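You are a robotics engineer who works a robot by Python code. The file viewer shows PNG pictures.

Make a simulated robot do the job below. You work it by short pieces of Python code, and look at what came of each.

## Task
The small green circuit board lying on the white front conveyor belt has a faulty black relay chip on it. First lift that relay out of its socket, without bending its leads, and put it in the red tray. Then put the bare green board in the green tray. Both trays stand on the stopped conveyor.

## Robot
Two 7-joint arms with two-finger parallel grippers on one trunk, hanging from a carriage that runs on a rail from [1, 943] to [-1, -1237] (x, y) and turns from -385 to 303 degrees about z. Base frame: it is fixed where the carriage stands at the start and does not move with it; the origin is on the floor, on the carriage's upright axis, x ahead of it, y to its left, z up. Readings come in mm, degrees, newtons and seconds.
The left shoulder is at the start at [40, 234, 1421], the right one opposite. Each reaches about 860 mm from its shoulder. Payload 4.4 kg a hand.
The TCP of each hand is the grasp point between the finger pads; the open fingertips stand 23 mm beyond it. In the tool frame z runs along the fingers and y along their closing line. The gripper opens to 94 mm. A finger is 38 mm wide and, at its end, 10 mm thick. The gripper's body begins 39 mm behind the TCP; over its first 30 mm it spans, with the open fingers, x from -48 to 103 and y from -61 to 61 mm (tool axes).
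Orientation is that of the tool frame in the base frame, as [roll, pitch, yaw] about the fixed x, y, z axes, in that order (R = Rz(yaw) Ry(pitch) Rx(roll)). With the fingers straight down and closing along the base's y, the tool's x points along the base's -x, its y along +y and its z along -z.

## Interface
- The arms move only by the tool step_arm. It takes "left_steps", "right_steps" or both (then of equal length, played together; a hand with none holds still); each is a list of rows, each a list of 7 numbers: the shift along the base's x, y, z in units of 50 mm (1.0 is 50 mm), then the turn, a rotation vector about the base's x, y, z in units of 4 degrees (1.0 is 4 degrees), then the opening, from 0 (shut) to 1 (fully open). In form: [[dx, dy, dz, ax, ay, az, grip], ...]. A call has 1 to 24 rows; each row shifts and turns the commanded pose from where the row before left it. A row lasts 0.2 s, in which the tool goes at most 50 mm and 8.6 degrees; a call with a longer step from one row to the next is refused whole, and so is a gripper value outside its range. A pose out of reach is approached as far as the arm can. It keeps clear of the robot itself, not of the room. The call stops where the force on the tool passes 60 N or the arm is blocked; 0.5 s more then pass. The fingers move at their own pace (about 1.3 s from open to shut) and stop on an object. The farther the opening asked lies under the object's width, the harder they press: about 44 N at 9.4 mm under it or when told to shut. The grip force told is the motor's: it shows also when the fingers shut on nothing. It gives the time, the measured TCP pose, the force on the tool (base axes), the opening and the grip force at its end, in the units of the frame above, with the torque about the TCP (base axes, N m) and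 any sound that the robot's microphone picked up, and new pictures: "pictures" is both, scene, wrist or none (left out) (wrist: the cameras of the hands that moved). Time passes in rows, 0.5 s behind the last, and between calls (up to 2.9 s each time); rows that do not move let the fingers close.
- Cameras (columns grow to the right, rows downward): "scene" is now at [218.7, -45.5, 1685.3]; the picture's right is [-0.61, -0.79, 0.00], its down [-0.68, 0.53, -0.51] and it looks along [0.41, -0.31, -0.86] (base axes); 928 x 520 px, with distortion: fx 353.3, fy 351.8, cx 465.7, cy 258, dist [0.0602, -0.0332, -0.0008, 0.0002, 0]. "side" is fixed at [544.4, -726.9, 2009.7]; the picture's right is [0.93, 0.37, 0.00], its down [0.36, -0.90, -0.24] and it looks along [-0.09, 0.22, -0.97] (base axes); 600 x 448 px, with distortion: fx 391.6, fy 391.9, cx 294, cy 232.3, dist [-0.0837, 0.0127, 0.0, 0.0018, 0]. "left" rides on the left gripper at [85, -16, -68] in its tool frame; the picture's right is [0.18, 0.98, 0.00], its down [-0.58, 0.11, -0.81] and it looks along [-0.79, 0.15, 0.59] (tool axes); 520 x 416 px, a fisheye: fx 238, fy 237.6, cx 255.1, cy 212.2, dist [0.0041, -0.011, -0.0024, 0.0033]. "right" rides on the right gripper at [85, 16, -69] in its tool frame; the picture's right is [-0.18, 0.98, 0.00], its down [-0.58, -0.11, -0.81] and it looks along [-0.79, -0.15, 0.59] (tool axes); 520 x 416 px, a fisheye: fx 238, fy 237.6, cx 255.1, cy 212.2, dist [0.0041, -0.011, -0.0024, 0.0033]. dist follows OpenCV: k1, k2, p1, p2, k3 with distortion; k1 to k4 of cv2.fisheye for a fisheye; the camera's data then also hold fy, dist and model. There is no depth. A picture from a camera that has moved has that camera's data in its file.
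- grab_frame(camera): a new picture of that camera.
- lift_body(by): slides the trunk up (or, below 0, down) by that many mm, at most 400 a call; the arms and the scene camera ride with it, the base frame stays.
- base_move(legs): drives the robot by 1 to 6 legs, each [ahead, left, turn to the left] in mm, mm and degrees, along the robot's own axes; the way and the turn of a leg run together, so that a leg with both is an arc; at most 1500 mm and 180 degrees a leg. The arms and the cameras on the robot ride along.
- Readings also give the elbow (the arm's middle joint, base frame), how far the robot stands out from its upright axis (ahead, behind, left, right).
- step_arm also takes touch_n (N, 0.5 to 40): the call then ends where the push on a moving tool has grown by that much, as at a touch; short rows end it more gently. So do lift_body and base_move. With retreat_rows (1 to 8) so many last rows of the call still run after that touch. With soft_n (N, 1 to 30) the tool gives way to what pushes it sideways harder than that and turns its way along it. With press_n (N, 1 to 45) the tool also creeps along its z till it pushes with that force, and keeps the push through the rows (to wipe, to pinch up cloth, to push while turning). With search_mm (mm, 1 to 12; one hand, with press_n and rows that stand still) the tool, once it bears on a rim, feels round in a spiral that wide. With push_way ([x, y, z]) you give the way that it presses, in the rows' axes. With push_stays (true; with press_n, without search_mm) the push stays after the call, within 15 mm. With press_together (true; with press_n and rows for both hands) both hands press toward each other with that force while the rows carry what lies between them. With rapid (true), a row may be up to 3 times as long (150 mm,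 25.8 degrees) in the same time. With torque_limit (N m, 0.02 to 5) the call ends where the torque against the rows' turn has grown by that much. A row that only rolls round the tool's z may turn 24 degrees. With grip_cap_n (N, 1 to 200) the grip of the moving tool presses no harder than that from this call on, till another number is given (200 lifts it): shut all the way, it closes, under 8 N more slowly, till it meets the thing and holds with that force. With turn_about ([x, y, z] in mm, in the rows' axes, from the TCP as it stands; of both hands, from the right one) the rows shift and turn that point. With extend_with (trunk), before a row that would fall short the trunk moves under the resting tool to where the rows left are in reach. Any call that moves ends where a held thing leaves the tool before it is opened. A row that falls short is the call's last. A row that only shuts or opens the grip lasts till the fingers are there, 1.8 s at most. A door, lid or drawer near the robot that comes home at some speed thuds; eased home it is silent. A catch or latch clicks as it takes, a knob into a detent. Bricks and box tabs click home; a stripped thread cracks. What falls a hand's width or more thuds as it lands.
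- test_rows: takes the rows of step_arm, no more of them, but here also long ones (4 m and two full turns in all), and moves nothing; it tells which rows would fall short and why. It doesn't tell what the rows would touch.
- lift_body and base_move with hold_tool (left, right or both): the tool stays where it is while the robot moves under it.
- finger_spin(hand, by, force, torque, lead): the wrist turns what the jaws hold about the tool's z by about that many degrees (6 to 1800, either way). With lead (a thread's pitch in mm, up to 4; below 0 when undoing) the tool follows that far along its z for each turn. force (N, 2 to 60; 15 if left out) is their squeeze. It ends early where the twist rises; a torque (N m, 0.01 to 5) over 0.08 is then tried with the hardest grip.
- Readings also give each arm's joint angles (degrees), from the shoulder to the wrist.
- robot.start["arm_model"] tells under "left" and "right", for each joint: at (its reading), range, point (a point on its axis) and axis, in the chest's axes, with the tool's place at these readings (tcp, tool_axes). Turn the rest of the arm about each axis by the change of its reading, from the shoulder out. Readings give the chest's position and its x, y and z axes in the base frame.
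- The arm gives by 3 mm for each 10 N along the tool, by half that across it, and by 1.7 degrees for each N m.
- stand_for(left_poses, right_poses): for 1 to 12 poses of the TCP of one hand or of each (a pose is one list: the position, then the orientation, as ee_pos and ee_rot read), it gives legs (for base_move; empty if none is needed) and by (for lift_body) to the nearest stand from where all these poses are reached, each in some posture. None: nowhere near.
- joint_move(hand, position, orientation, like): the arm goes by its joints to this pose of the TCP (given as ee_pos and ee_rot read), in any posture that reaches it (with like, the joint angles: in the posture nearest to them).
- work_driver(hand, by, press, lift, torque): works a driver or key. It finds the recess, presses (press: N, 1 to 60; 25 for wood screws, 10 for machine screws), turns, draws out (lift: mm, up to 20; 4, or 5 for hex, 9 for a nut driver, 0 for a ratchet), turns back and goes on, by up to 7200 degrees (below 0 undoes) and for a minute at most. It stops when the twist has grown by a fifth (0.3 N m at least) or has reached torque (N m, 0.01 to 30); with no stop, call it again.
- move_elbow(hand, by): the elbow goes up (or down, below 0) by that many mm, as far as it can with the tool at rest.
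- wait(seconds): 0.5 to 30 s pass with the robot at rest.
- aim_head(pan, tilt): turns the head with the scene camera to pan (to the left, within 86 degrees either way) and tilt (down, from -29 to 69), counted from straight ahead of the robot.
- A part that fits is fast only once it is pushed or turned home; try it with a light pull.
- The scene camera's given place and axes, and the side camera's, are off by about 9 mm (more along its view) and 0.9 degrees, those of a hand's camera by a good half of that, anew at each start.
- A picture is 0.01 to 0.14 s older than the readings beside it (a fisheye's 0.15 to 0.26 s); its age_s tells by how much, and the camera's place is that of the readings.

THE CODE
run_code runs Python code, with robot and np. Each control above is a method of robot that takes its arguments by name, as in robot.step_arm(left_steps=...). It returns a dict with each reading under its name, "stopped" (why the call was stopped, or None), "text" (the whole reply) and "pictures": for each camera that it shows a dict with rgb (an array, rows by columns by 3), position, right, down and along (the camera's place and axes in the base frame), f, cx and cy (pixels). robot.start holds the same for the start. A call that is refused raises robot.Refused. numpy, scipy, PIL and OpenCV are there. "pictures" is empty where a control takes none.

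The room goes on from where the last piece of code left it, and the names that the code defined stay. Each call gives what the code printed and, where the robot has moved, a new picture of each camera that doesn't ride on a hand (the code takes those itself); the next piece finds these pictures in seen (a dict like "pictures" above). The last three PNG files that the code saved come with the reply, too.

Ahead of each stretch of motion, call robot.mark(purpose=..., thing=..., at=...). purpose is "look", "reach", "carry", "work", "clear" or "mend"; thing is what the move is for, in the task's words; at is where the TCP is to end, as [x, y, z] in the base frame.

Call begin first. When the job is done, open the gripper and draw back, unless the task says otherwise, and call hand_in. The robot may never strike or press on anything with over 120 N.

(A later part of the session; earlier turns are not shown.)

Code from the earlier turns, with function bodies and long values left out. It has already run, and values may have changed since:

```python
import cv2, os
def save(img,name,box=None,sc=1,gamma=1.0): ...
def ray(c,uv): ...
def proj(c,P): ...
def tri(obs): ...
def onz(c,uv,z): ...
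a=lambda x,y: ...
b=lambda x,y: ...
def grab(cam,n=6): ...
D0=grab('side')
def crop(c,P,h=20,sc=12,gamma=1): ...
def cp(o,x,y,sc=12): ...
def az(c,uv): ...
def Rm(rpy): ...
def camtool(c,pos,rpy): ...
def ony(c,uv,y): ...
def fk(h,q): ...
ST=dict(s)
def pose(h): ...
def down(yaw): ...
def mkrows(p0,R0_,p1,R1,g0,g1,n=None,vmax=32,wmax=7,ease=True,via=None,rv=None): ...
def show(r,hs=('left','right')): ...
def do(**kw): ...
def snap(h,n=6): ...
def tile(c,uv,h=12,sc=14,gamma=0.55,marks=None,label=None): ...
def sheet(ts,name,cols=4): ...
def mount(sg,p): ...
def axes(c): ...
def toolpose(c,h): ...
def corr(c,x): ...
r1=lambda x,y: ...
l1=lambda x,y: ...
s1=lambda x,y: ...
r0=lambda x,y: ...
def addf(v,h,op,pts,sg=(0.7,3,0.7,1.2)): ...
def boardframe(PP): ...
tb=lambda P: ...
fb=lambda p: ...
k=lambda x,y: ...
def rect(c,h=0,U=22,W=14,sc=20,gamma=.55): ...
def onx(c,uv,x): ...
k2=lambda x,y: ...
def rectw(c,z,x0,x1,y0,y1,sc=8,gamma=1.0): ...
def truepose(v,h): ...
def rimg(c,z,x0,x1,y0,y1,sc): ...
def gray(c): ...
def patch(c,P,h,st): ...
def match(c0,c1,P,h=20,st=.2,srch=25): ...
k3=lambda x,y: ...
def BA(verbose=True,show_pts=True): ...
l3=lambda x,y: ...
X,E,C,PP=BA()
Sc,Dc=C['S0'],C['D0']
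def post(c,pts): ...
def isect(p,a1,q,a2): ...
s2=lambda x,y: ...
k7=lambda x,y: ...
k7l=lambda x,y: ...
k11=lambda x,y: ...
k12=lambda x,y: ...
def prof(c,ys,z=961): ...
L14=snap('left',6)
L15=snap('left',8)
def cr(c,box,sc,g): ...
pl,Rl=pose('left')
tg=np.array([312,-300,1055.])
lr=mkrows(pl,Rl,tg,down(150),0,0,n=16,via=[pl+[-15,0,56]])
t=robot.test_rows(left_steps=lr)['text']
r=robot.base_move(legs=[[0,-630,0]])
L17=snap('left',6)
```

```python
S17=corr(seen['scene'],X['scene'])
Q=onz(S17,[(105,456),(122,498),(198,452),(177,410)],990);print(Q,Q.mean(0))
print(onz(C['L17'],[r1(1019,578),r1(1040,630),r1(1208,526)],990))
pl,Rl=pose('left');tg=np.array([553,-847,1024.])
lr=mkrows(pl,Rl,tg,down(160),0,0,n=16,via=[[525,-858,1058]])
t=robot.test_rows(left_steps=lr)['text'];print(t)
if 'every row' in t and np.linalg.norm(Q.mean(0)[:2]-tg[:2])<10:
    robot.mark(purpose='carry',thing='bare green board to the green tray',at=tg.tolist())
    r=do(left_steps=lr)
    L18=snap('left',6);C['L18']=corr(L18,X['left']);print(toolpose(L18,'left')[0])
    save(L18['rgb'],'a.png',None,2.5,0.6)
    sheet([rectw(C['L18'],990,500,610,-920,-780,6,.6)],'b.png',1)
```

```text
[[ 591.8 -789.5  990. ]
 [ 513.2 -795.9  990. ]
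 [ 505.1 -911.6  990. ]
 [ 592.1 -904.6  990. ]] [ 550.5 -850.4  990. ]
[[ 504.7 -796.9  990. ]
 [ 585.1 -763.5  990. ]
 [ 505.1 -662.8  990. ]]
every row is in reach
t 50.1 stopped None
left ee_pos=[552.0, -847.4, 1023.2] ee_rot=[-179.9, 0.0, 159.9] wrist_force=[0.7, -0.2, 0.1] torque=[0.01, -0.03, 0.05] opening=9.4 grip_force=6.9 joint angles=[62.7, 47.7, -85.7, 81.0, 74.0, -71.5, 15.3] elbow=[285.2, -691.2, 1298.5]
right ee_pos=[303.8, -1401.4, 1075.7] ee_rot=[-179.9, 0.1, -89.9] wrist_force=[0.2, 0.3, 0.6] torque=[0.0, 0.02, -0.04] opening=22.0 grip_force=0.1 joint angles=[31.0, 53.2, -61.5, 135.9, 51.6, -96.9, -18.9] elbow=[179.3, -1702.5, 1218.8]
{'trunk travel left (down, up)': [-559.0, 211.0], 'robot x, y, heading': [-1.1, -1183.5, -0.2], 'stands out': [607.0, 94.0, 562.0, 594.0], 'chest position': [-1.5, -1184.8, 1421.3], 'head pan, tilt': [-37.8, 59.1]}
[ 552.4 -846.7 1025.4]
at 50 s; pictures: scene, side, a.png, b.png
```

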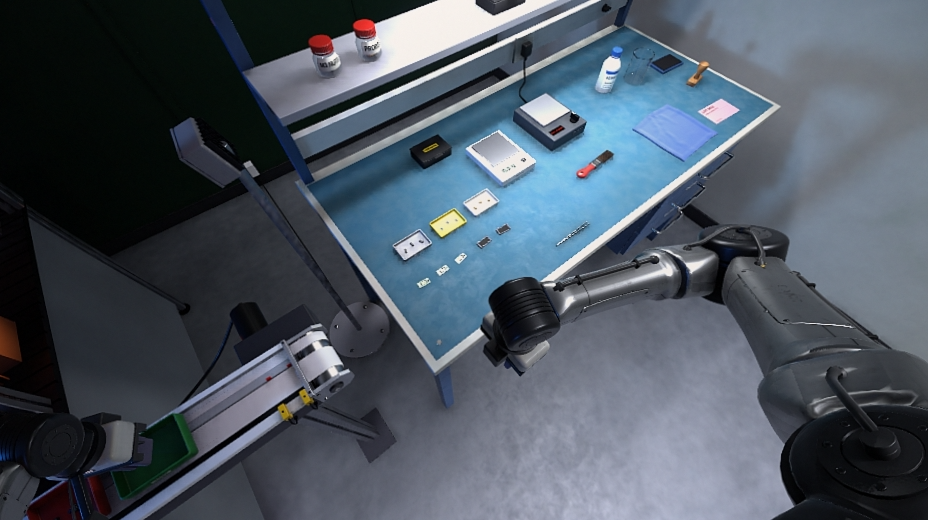

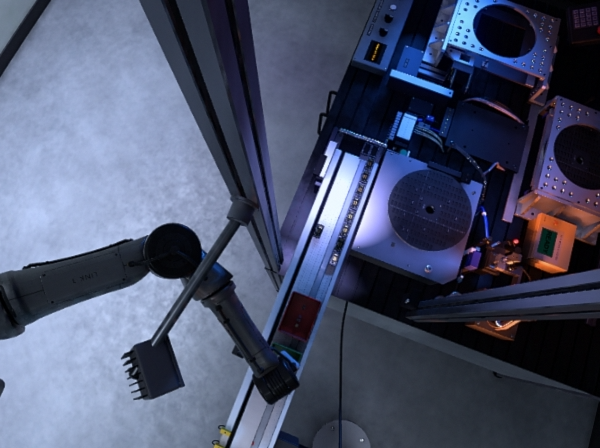

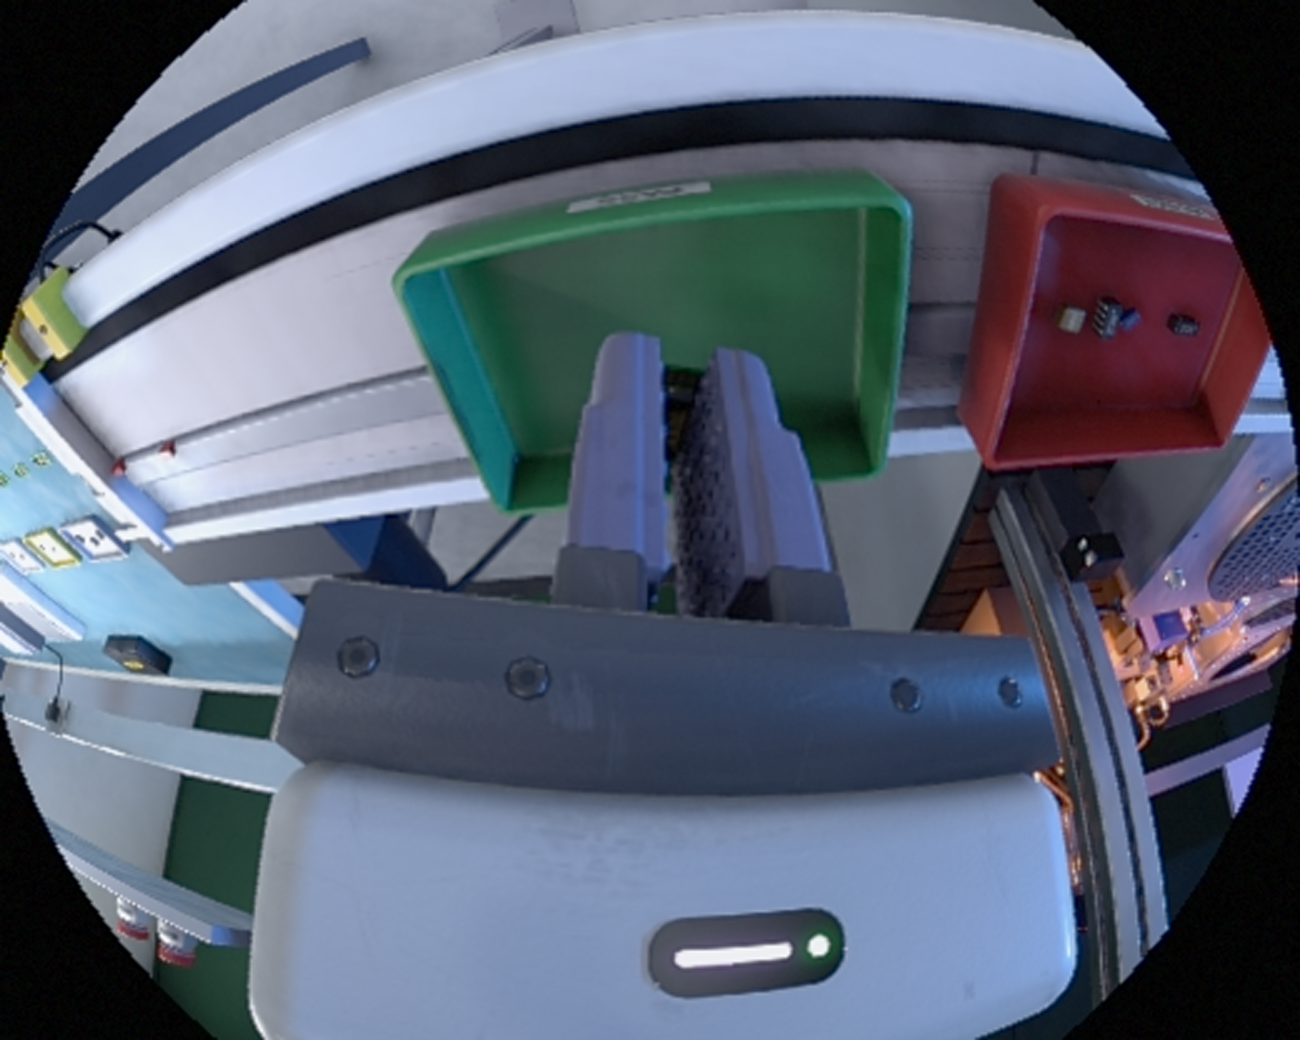

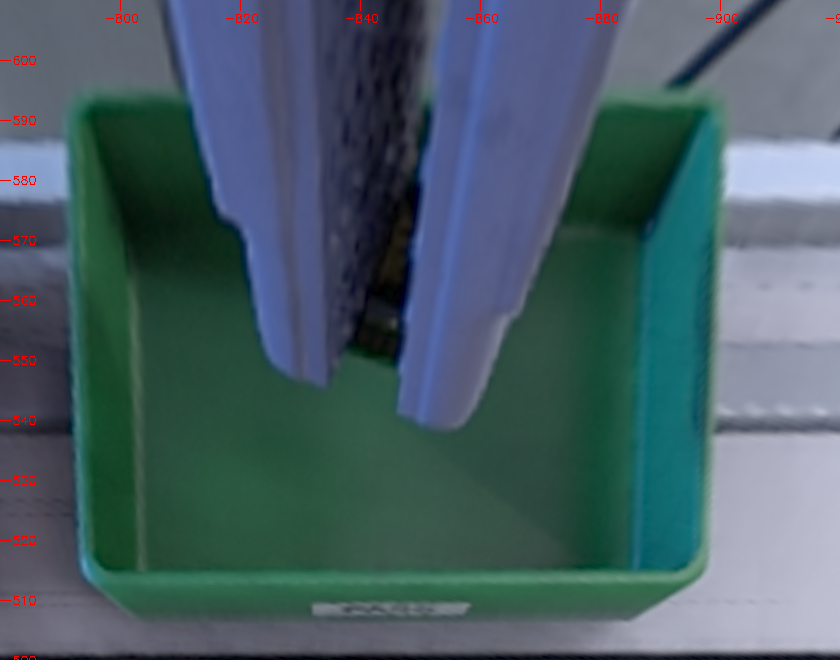

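```python
pl=(pose('left')[0]+toolpose(L18,'left')[0])/2;Rl=pose('left')[1];tg=np.array([552,-846.5,997.5])
robot.mark(purpose='carry',thing='bare green board into the green tray',at=[552,-846.5,994])
r=do(left_steps=mkrows(pl,Rl,tg,Rl,0,0,n=8)+[[0,0,-0.5/50,0,0,0,0]]*16,touch_n=1.5)
L19=snap('left',4);print(toolpose(L19,'left')[0])
save(L19['rgb'],'a.png',None,2.5,0.6)
```

```text
t 54.0 stopped stopped in row 17 (left hand): the force on the tool changed by as much as was asked; the commanded pose now lies on the row's line, as far along as the tool got
left ee_pos=[552.9, -848.3, 994.5] ee_rot=[-180.0, 0.1, 159.9] wrist_force=[-0.5, -0.8, 0.8] torque=[0.0, -0.02, 0.0] opening=9.4 grip_force=6.3 joint angles=[60.3, 45.8, -85.9, 77.2, 73.0, -68.7, 14.0] elbow=[286.0, -703.6, 1281.2]
right ee_pos=[303.8, -1401.4, 1075.7] ee_rot=[-179.9, 0.1, -89.9] wrist_force=[0.4, -0.4, 0.1] torque=[-0.02, 0.02, -0.01] opening=22.0 grip_force=0.1 joint angles=[31.0, 53.2, -61.5, 135.9, 51.6, -96.9, -18.9] elbow=[179.3, -1702.5, 1218.8]
{'trunk travel left (down, up)': [-558.0, 212.0], 'robot x, y, heading': [-1.1, -1183.5, -0.2], 'stands out': [607.0, 94.0, 552.0, 594.0], 'chest position': [-1.4, -1184.7, 1421.3], 'head pan, tilt': [-37.8, 59.1], 'stopped in row 17 (left hand)': "the force on the tool changed by as much as was asked; the commanded pose now lies on the row's line, as far along as the tool got"}
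[ 552.6 -847.9  995.9]
at 54 s; pictures: scene, side, a.png
```

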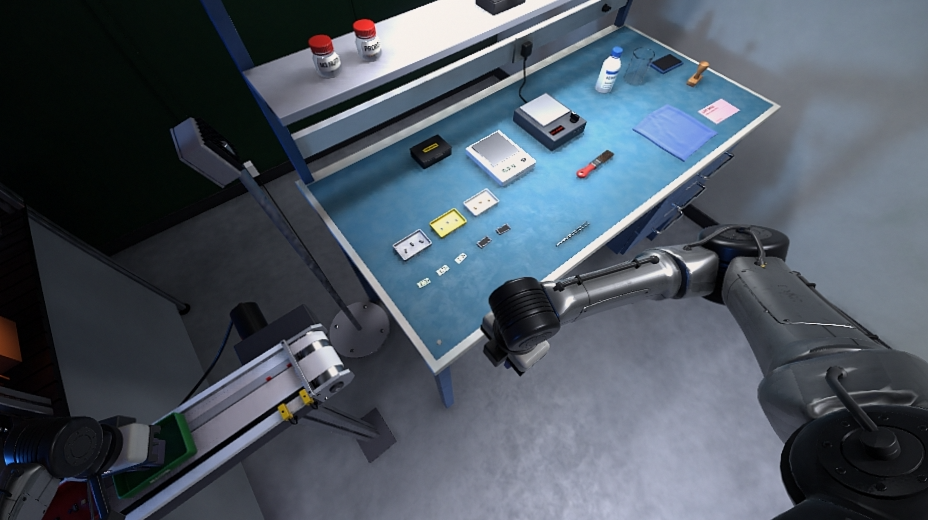

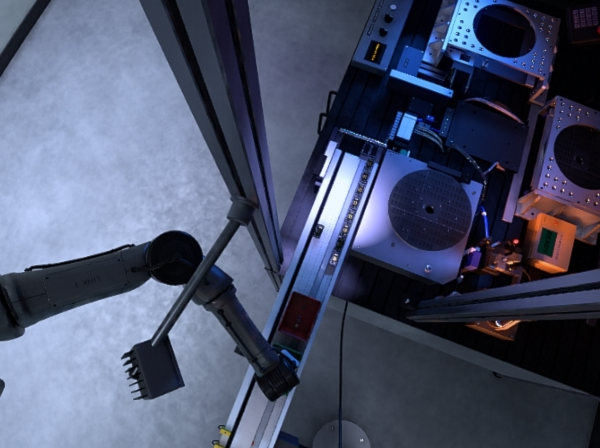

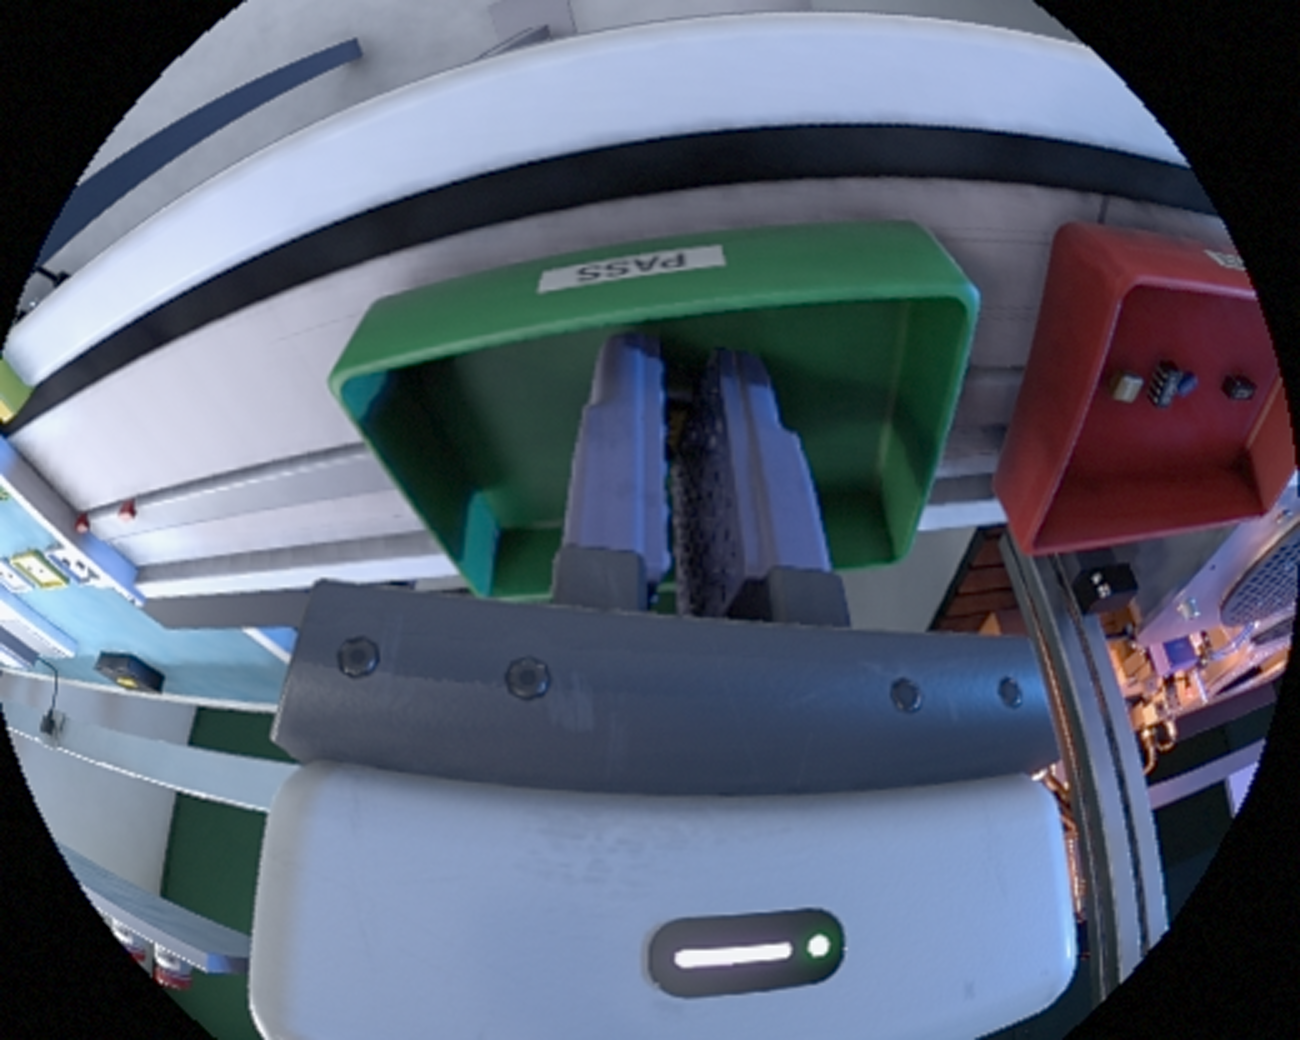

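```python
pl,Rl=pose('left');tg=np.array([505,-855,1095.]);g=22/94
mv=mkrows(pl,Rl,tg,Rl,g,g,n=11,via=[pl+[0,0,60],pl+[0,0,90]])
for q in mv[6:]: q[6]=0.6
lr=[[0,0,0,0,0,0,g]]*2+mv
t=robot.test_rows(left_steps=lr)['text'];print(t)
robot.mark(purpose='clear',thing='bare green board in the green tray',at=tg.tolist())
r=do(left_steps=lr)
L20=snap('left',8);D20=grab('side',6)
save(L20['rgb'],'a.png',None,2.5,0.6);save(L20['rgb'],'b.png',(210,60,460,180),6,0.6)
sheet([cr(c,(230,120,410,420),3.5,.6) for c in(D0,D20)],'c.png',2)
```

```text
every row is in reach
t 57.4 stopped None
left ee_pos=[504.4, -853.9, 1094.1] ee_rot=[179.9, 0.2, 159.9] wrist_force=[-0.4, -0.4, 0.3] torque=[0.03, -0.02, 0.03] opening=56.4 grip_force=0.1 joint angles=[65.0, 56.3, -82.5, 99.2, 74.0, -79.0, 23.7] elbow=[251.1, -655.5, 1325.3]
right ee_pos=[303.7, -1401.5, 1075.7] ee_rot=[-179.9, 0.1, -89.9] wrist_force=[-0.4, 0.0, 0.8] torque=[-0.01, 0.0, 0.01] opening=22.0 grip_force=0.0 joint angles=[31.0, 53.2, -61.5, 135.9, 51.6, -96.9, -18.9] elbow=[179.3, -1702.5, 1218.8]
{'trunk travel left (down, up)': [-558.0, 212.0], 'robot x, y, heading': [-1.1, -1183.5, -0.2], 'stands out': [560.0, 94.0, 602.0, 595.0], 'chest position': [-1.5, -1184.8, 1421.3], 'head pan, tilt': [-37.8, 59.1]}
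at 57 s; pictures: scene, side, a.png, b.png, c.png
```

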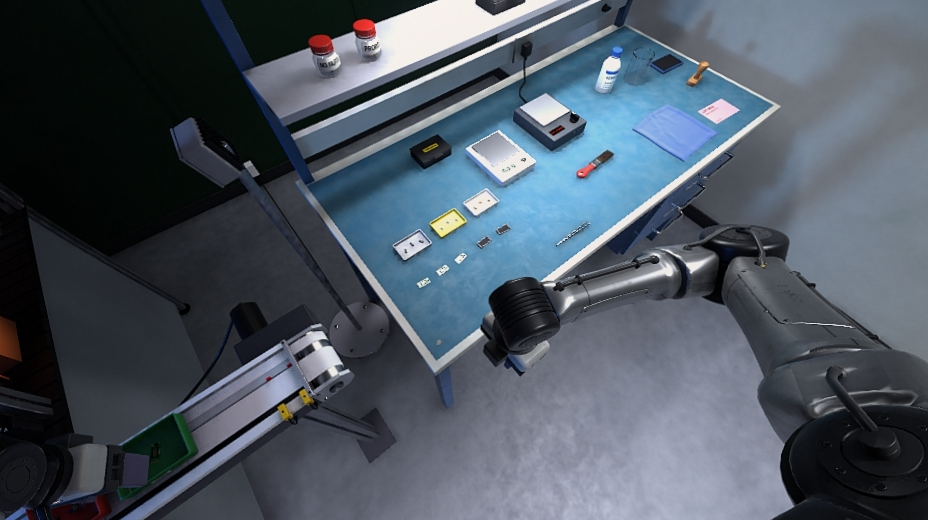

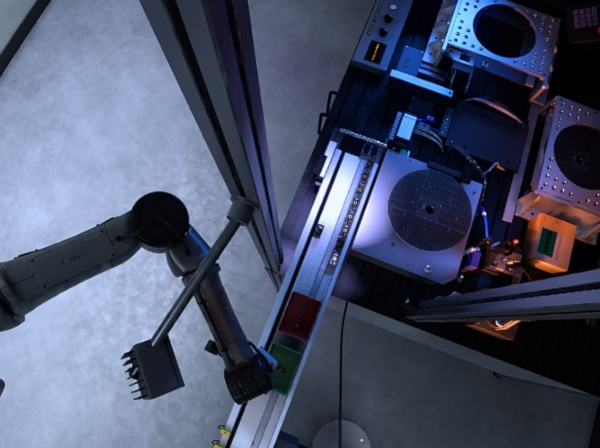

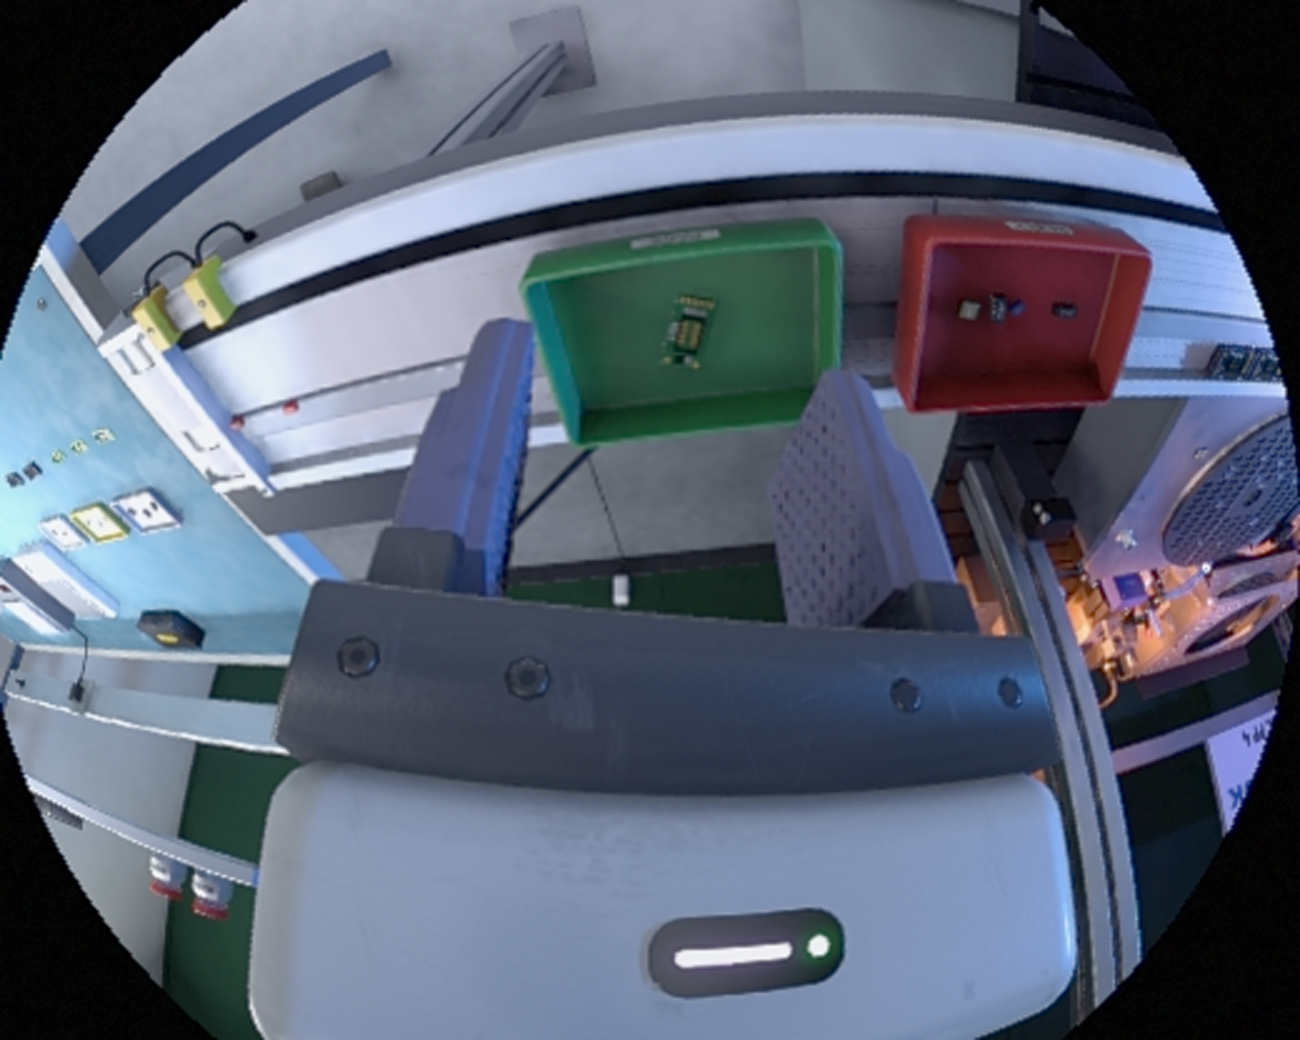

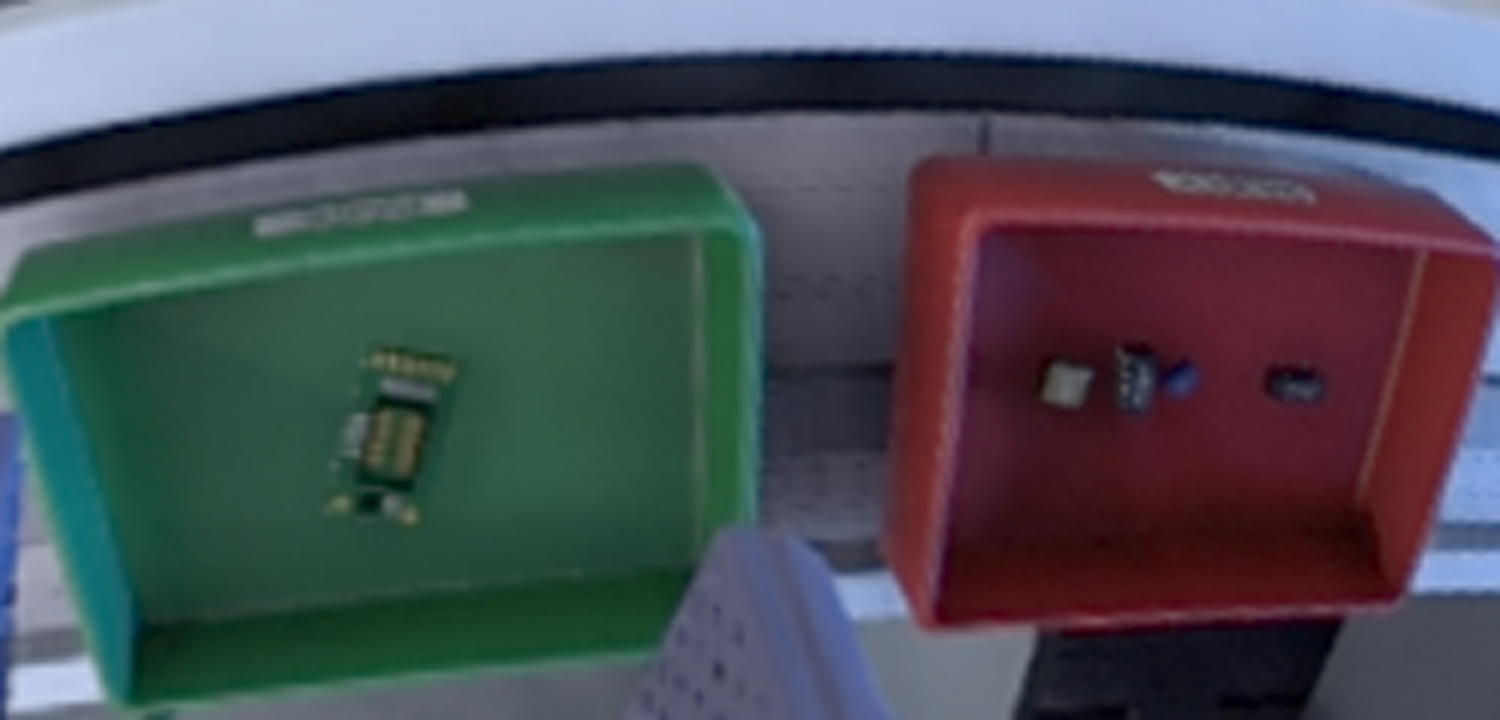

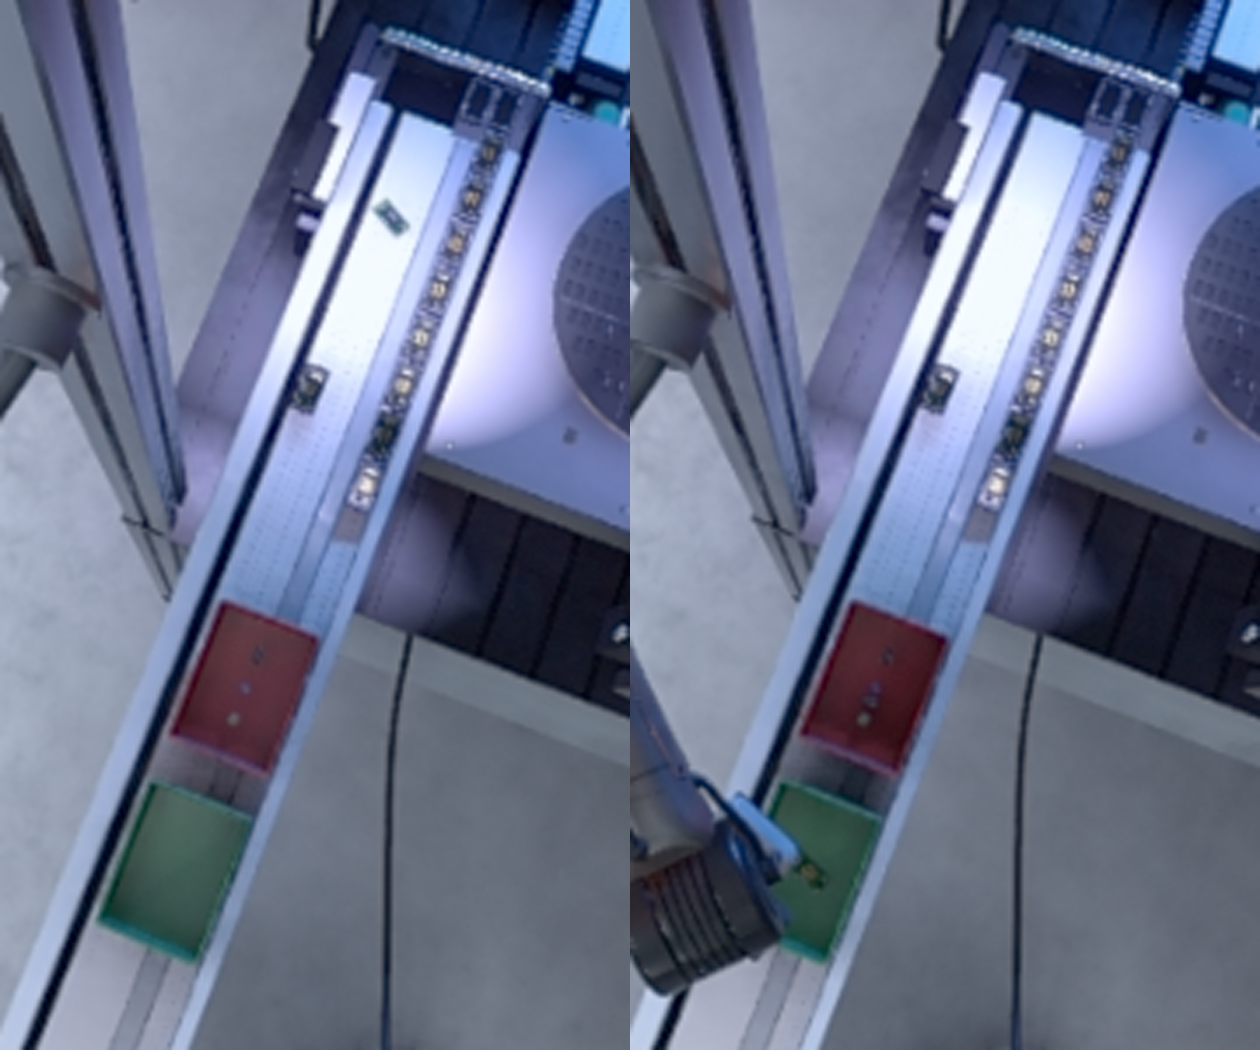

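Request:
hand_in()

```text
Handed in.
```

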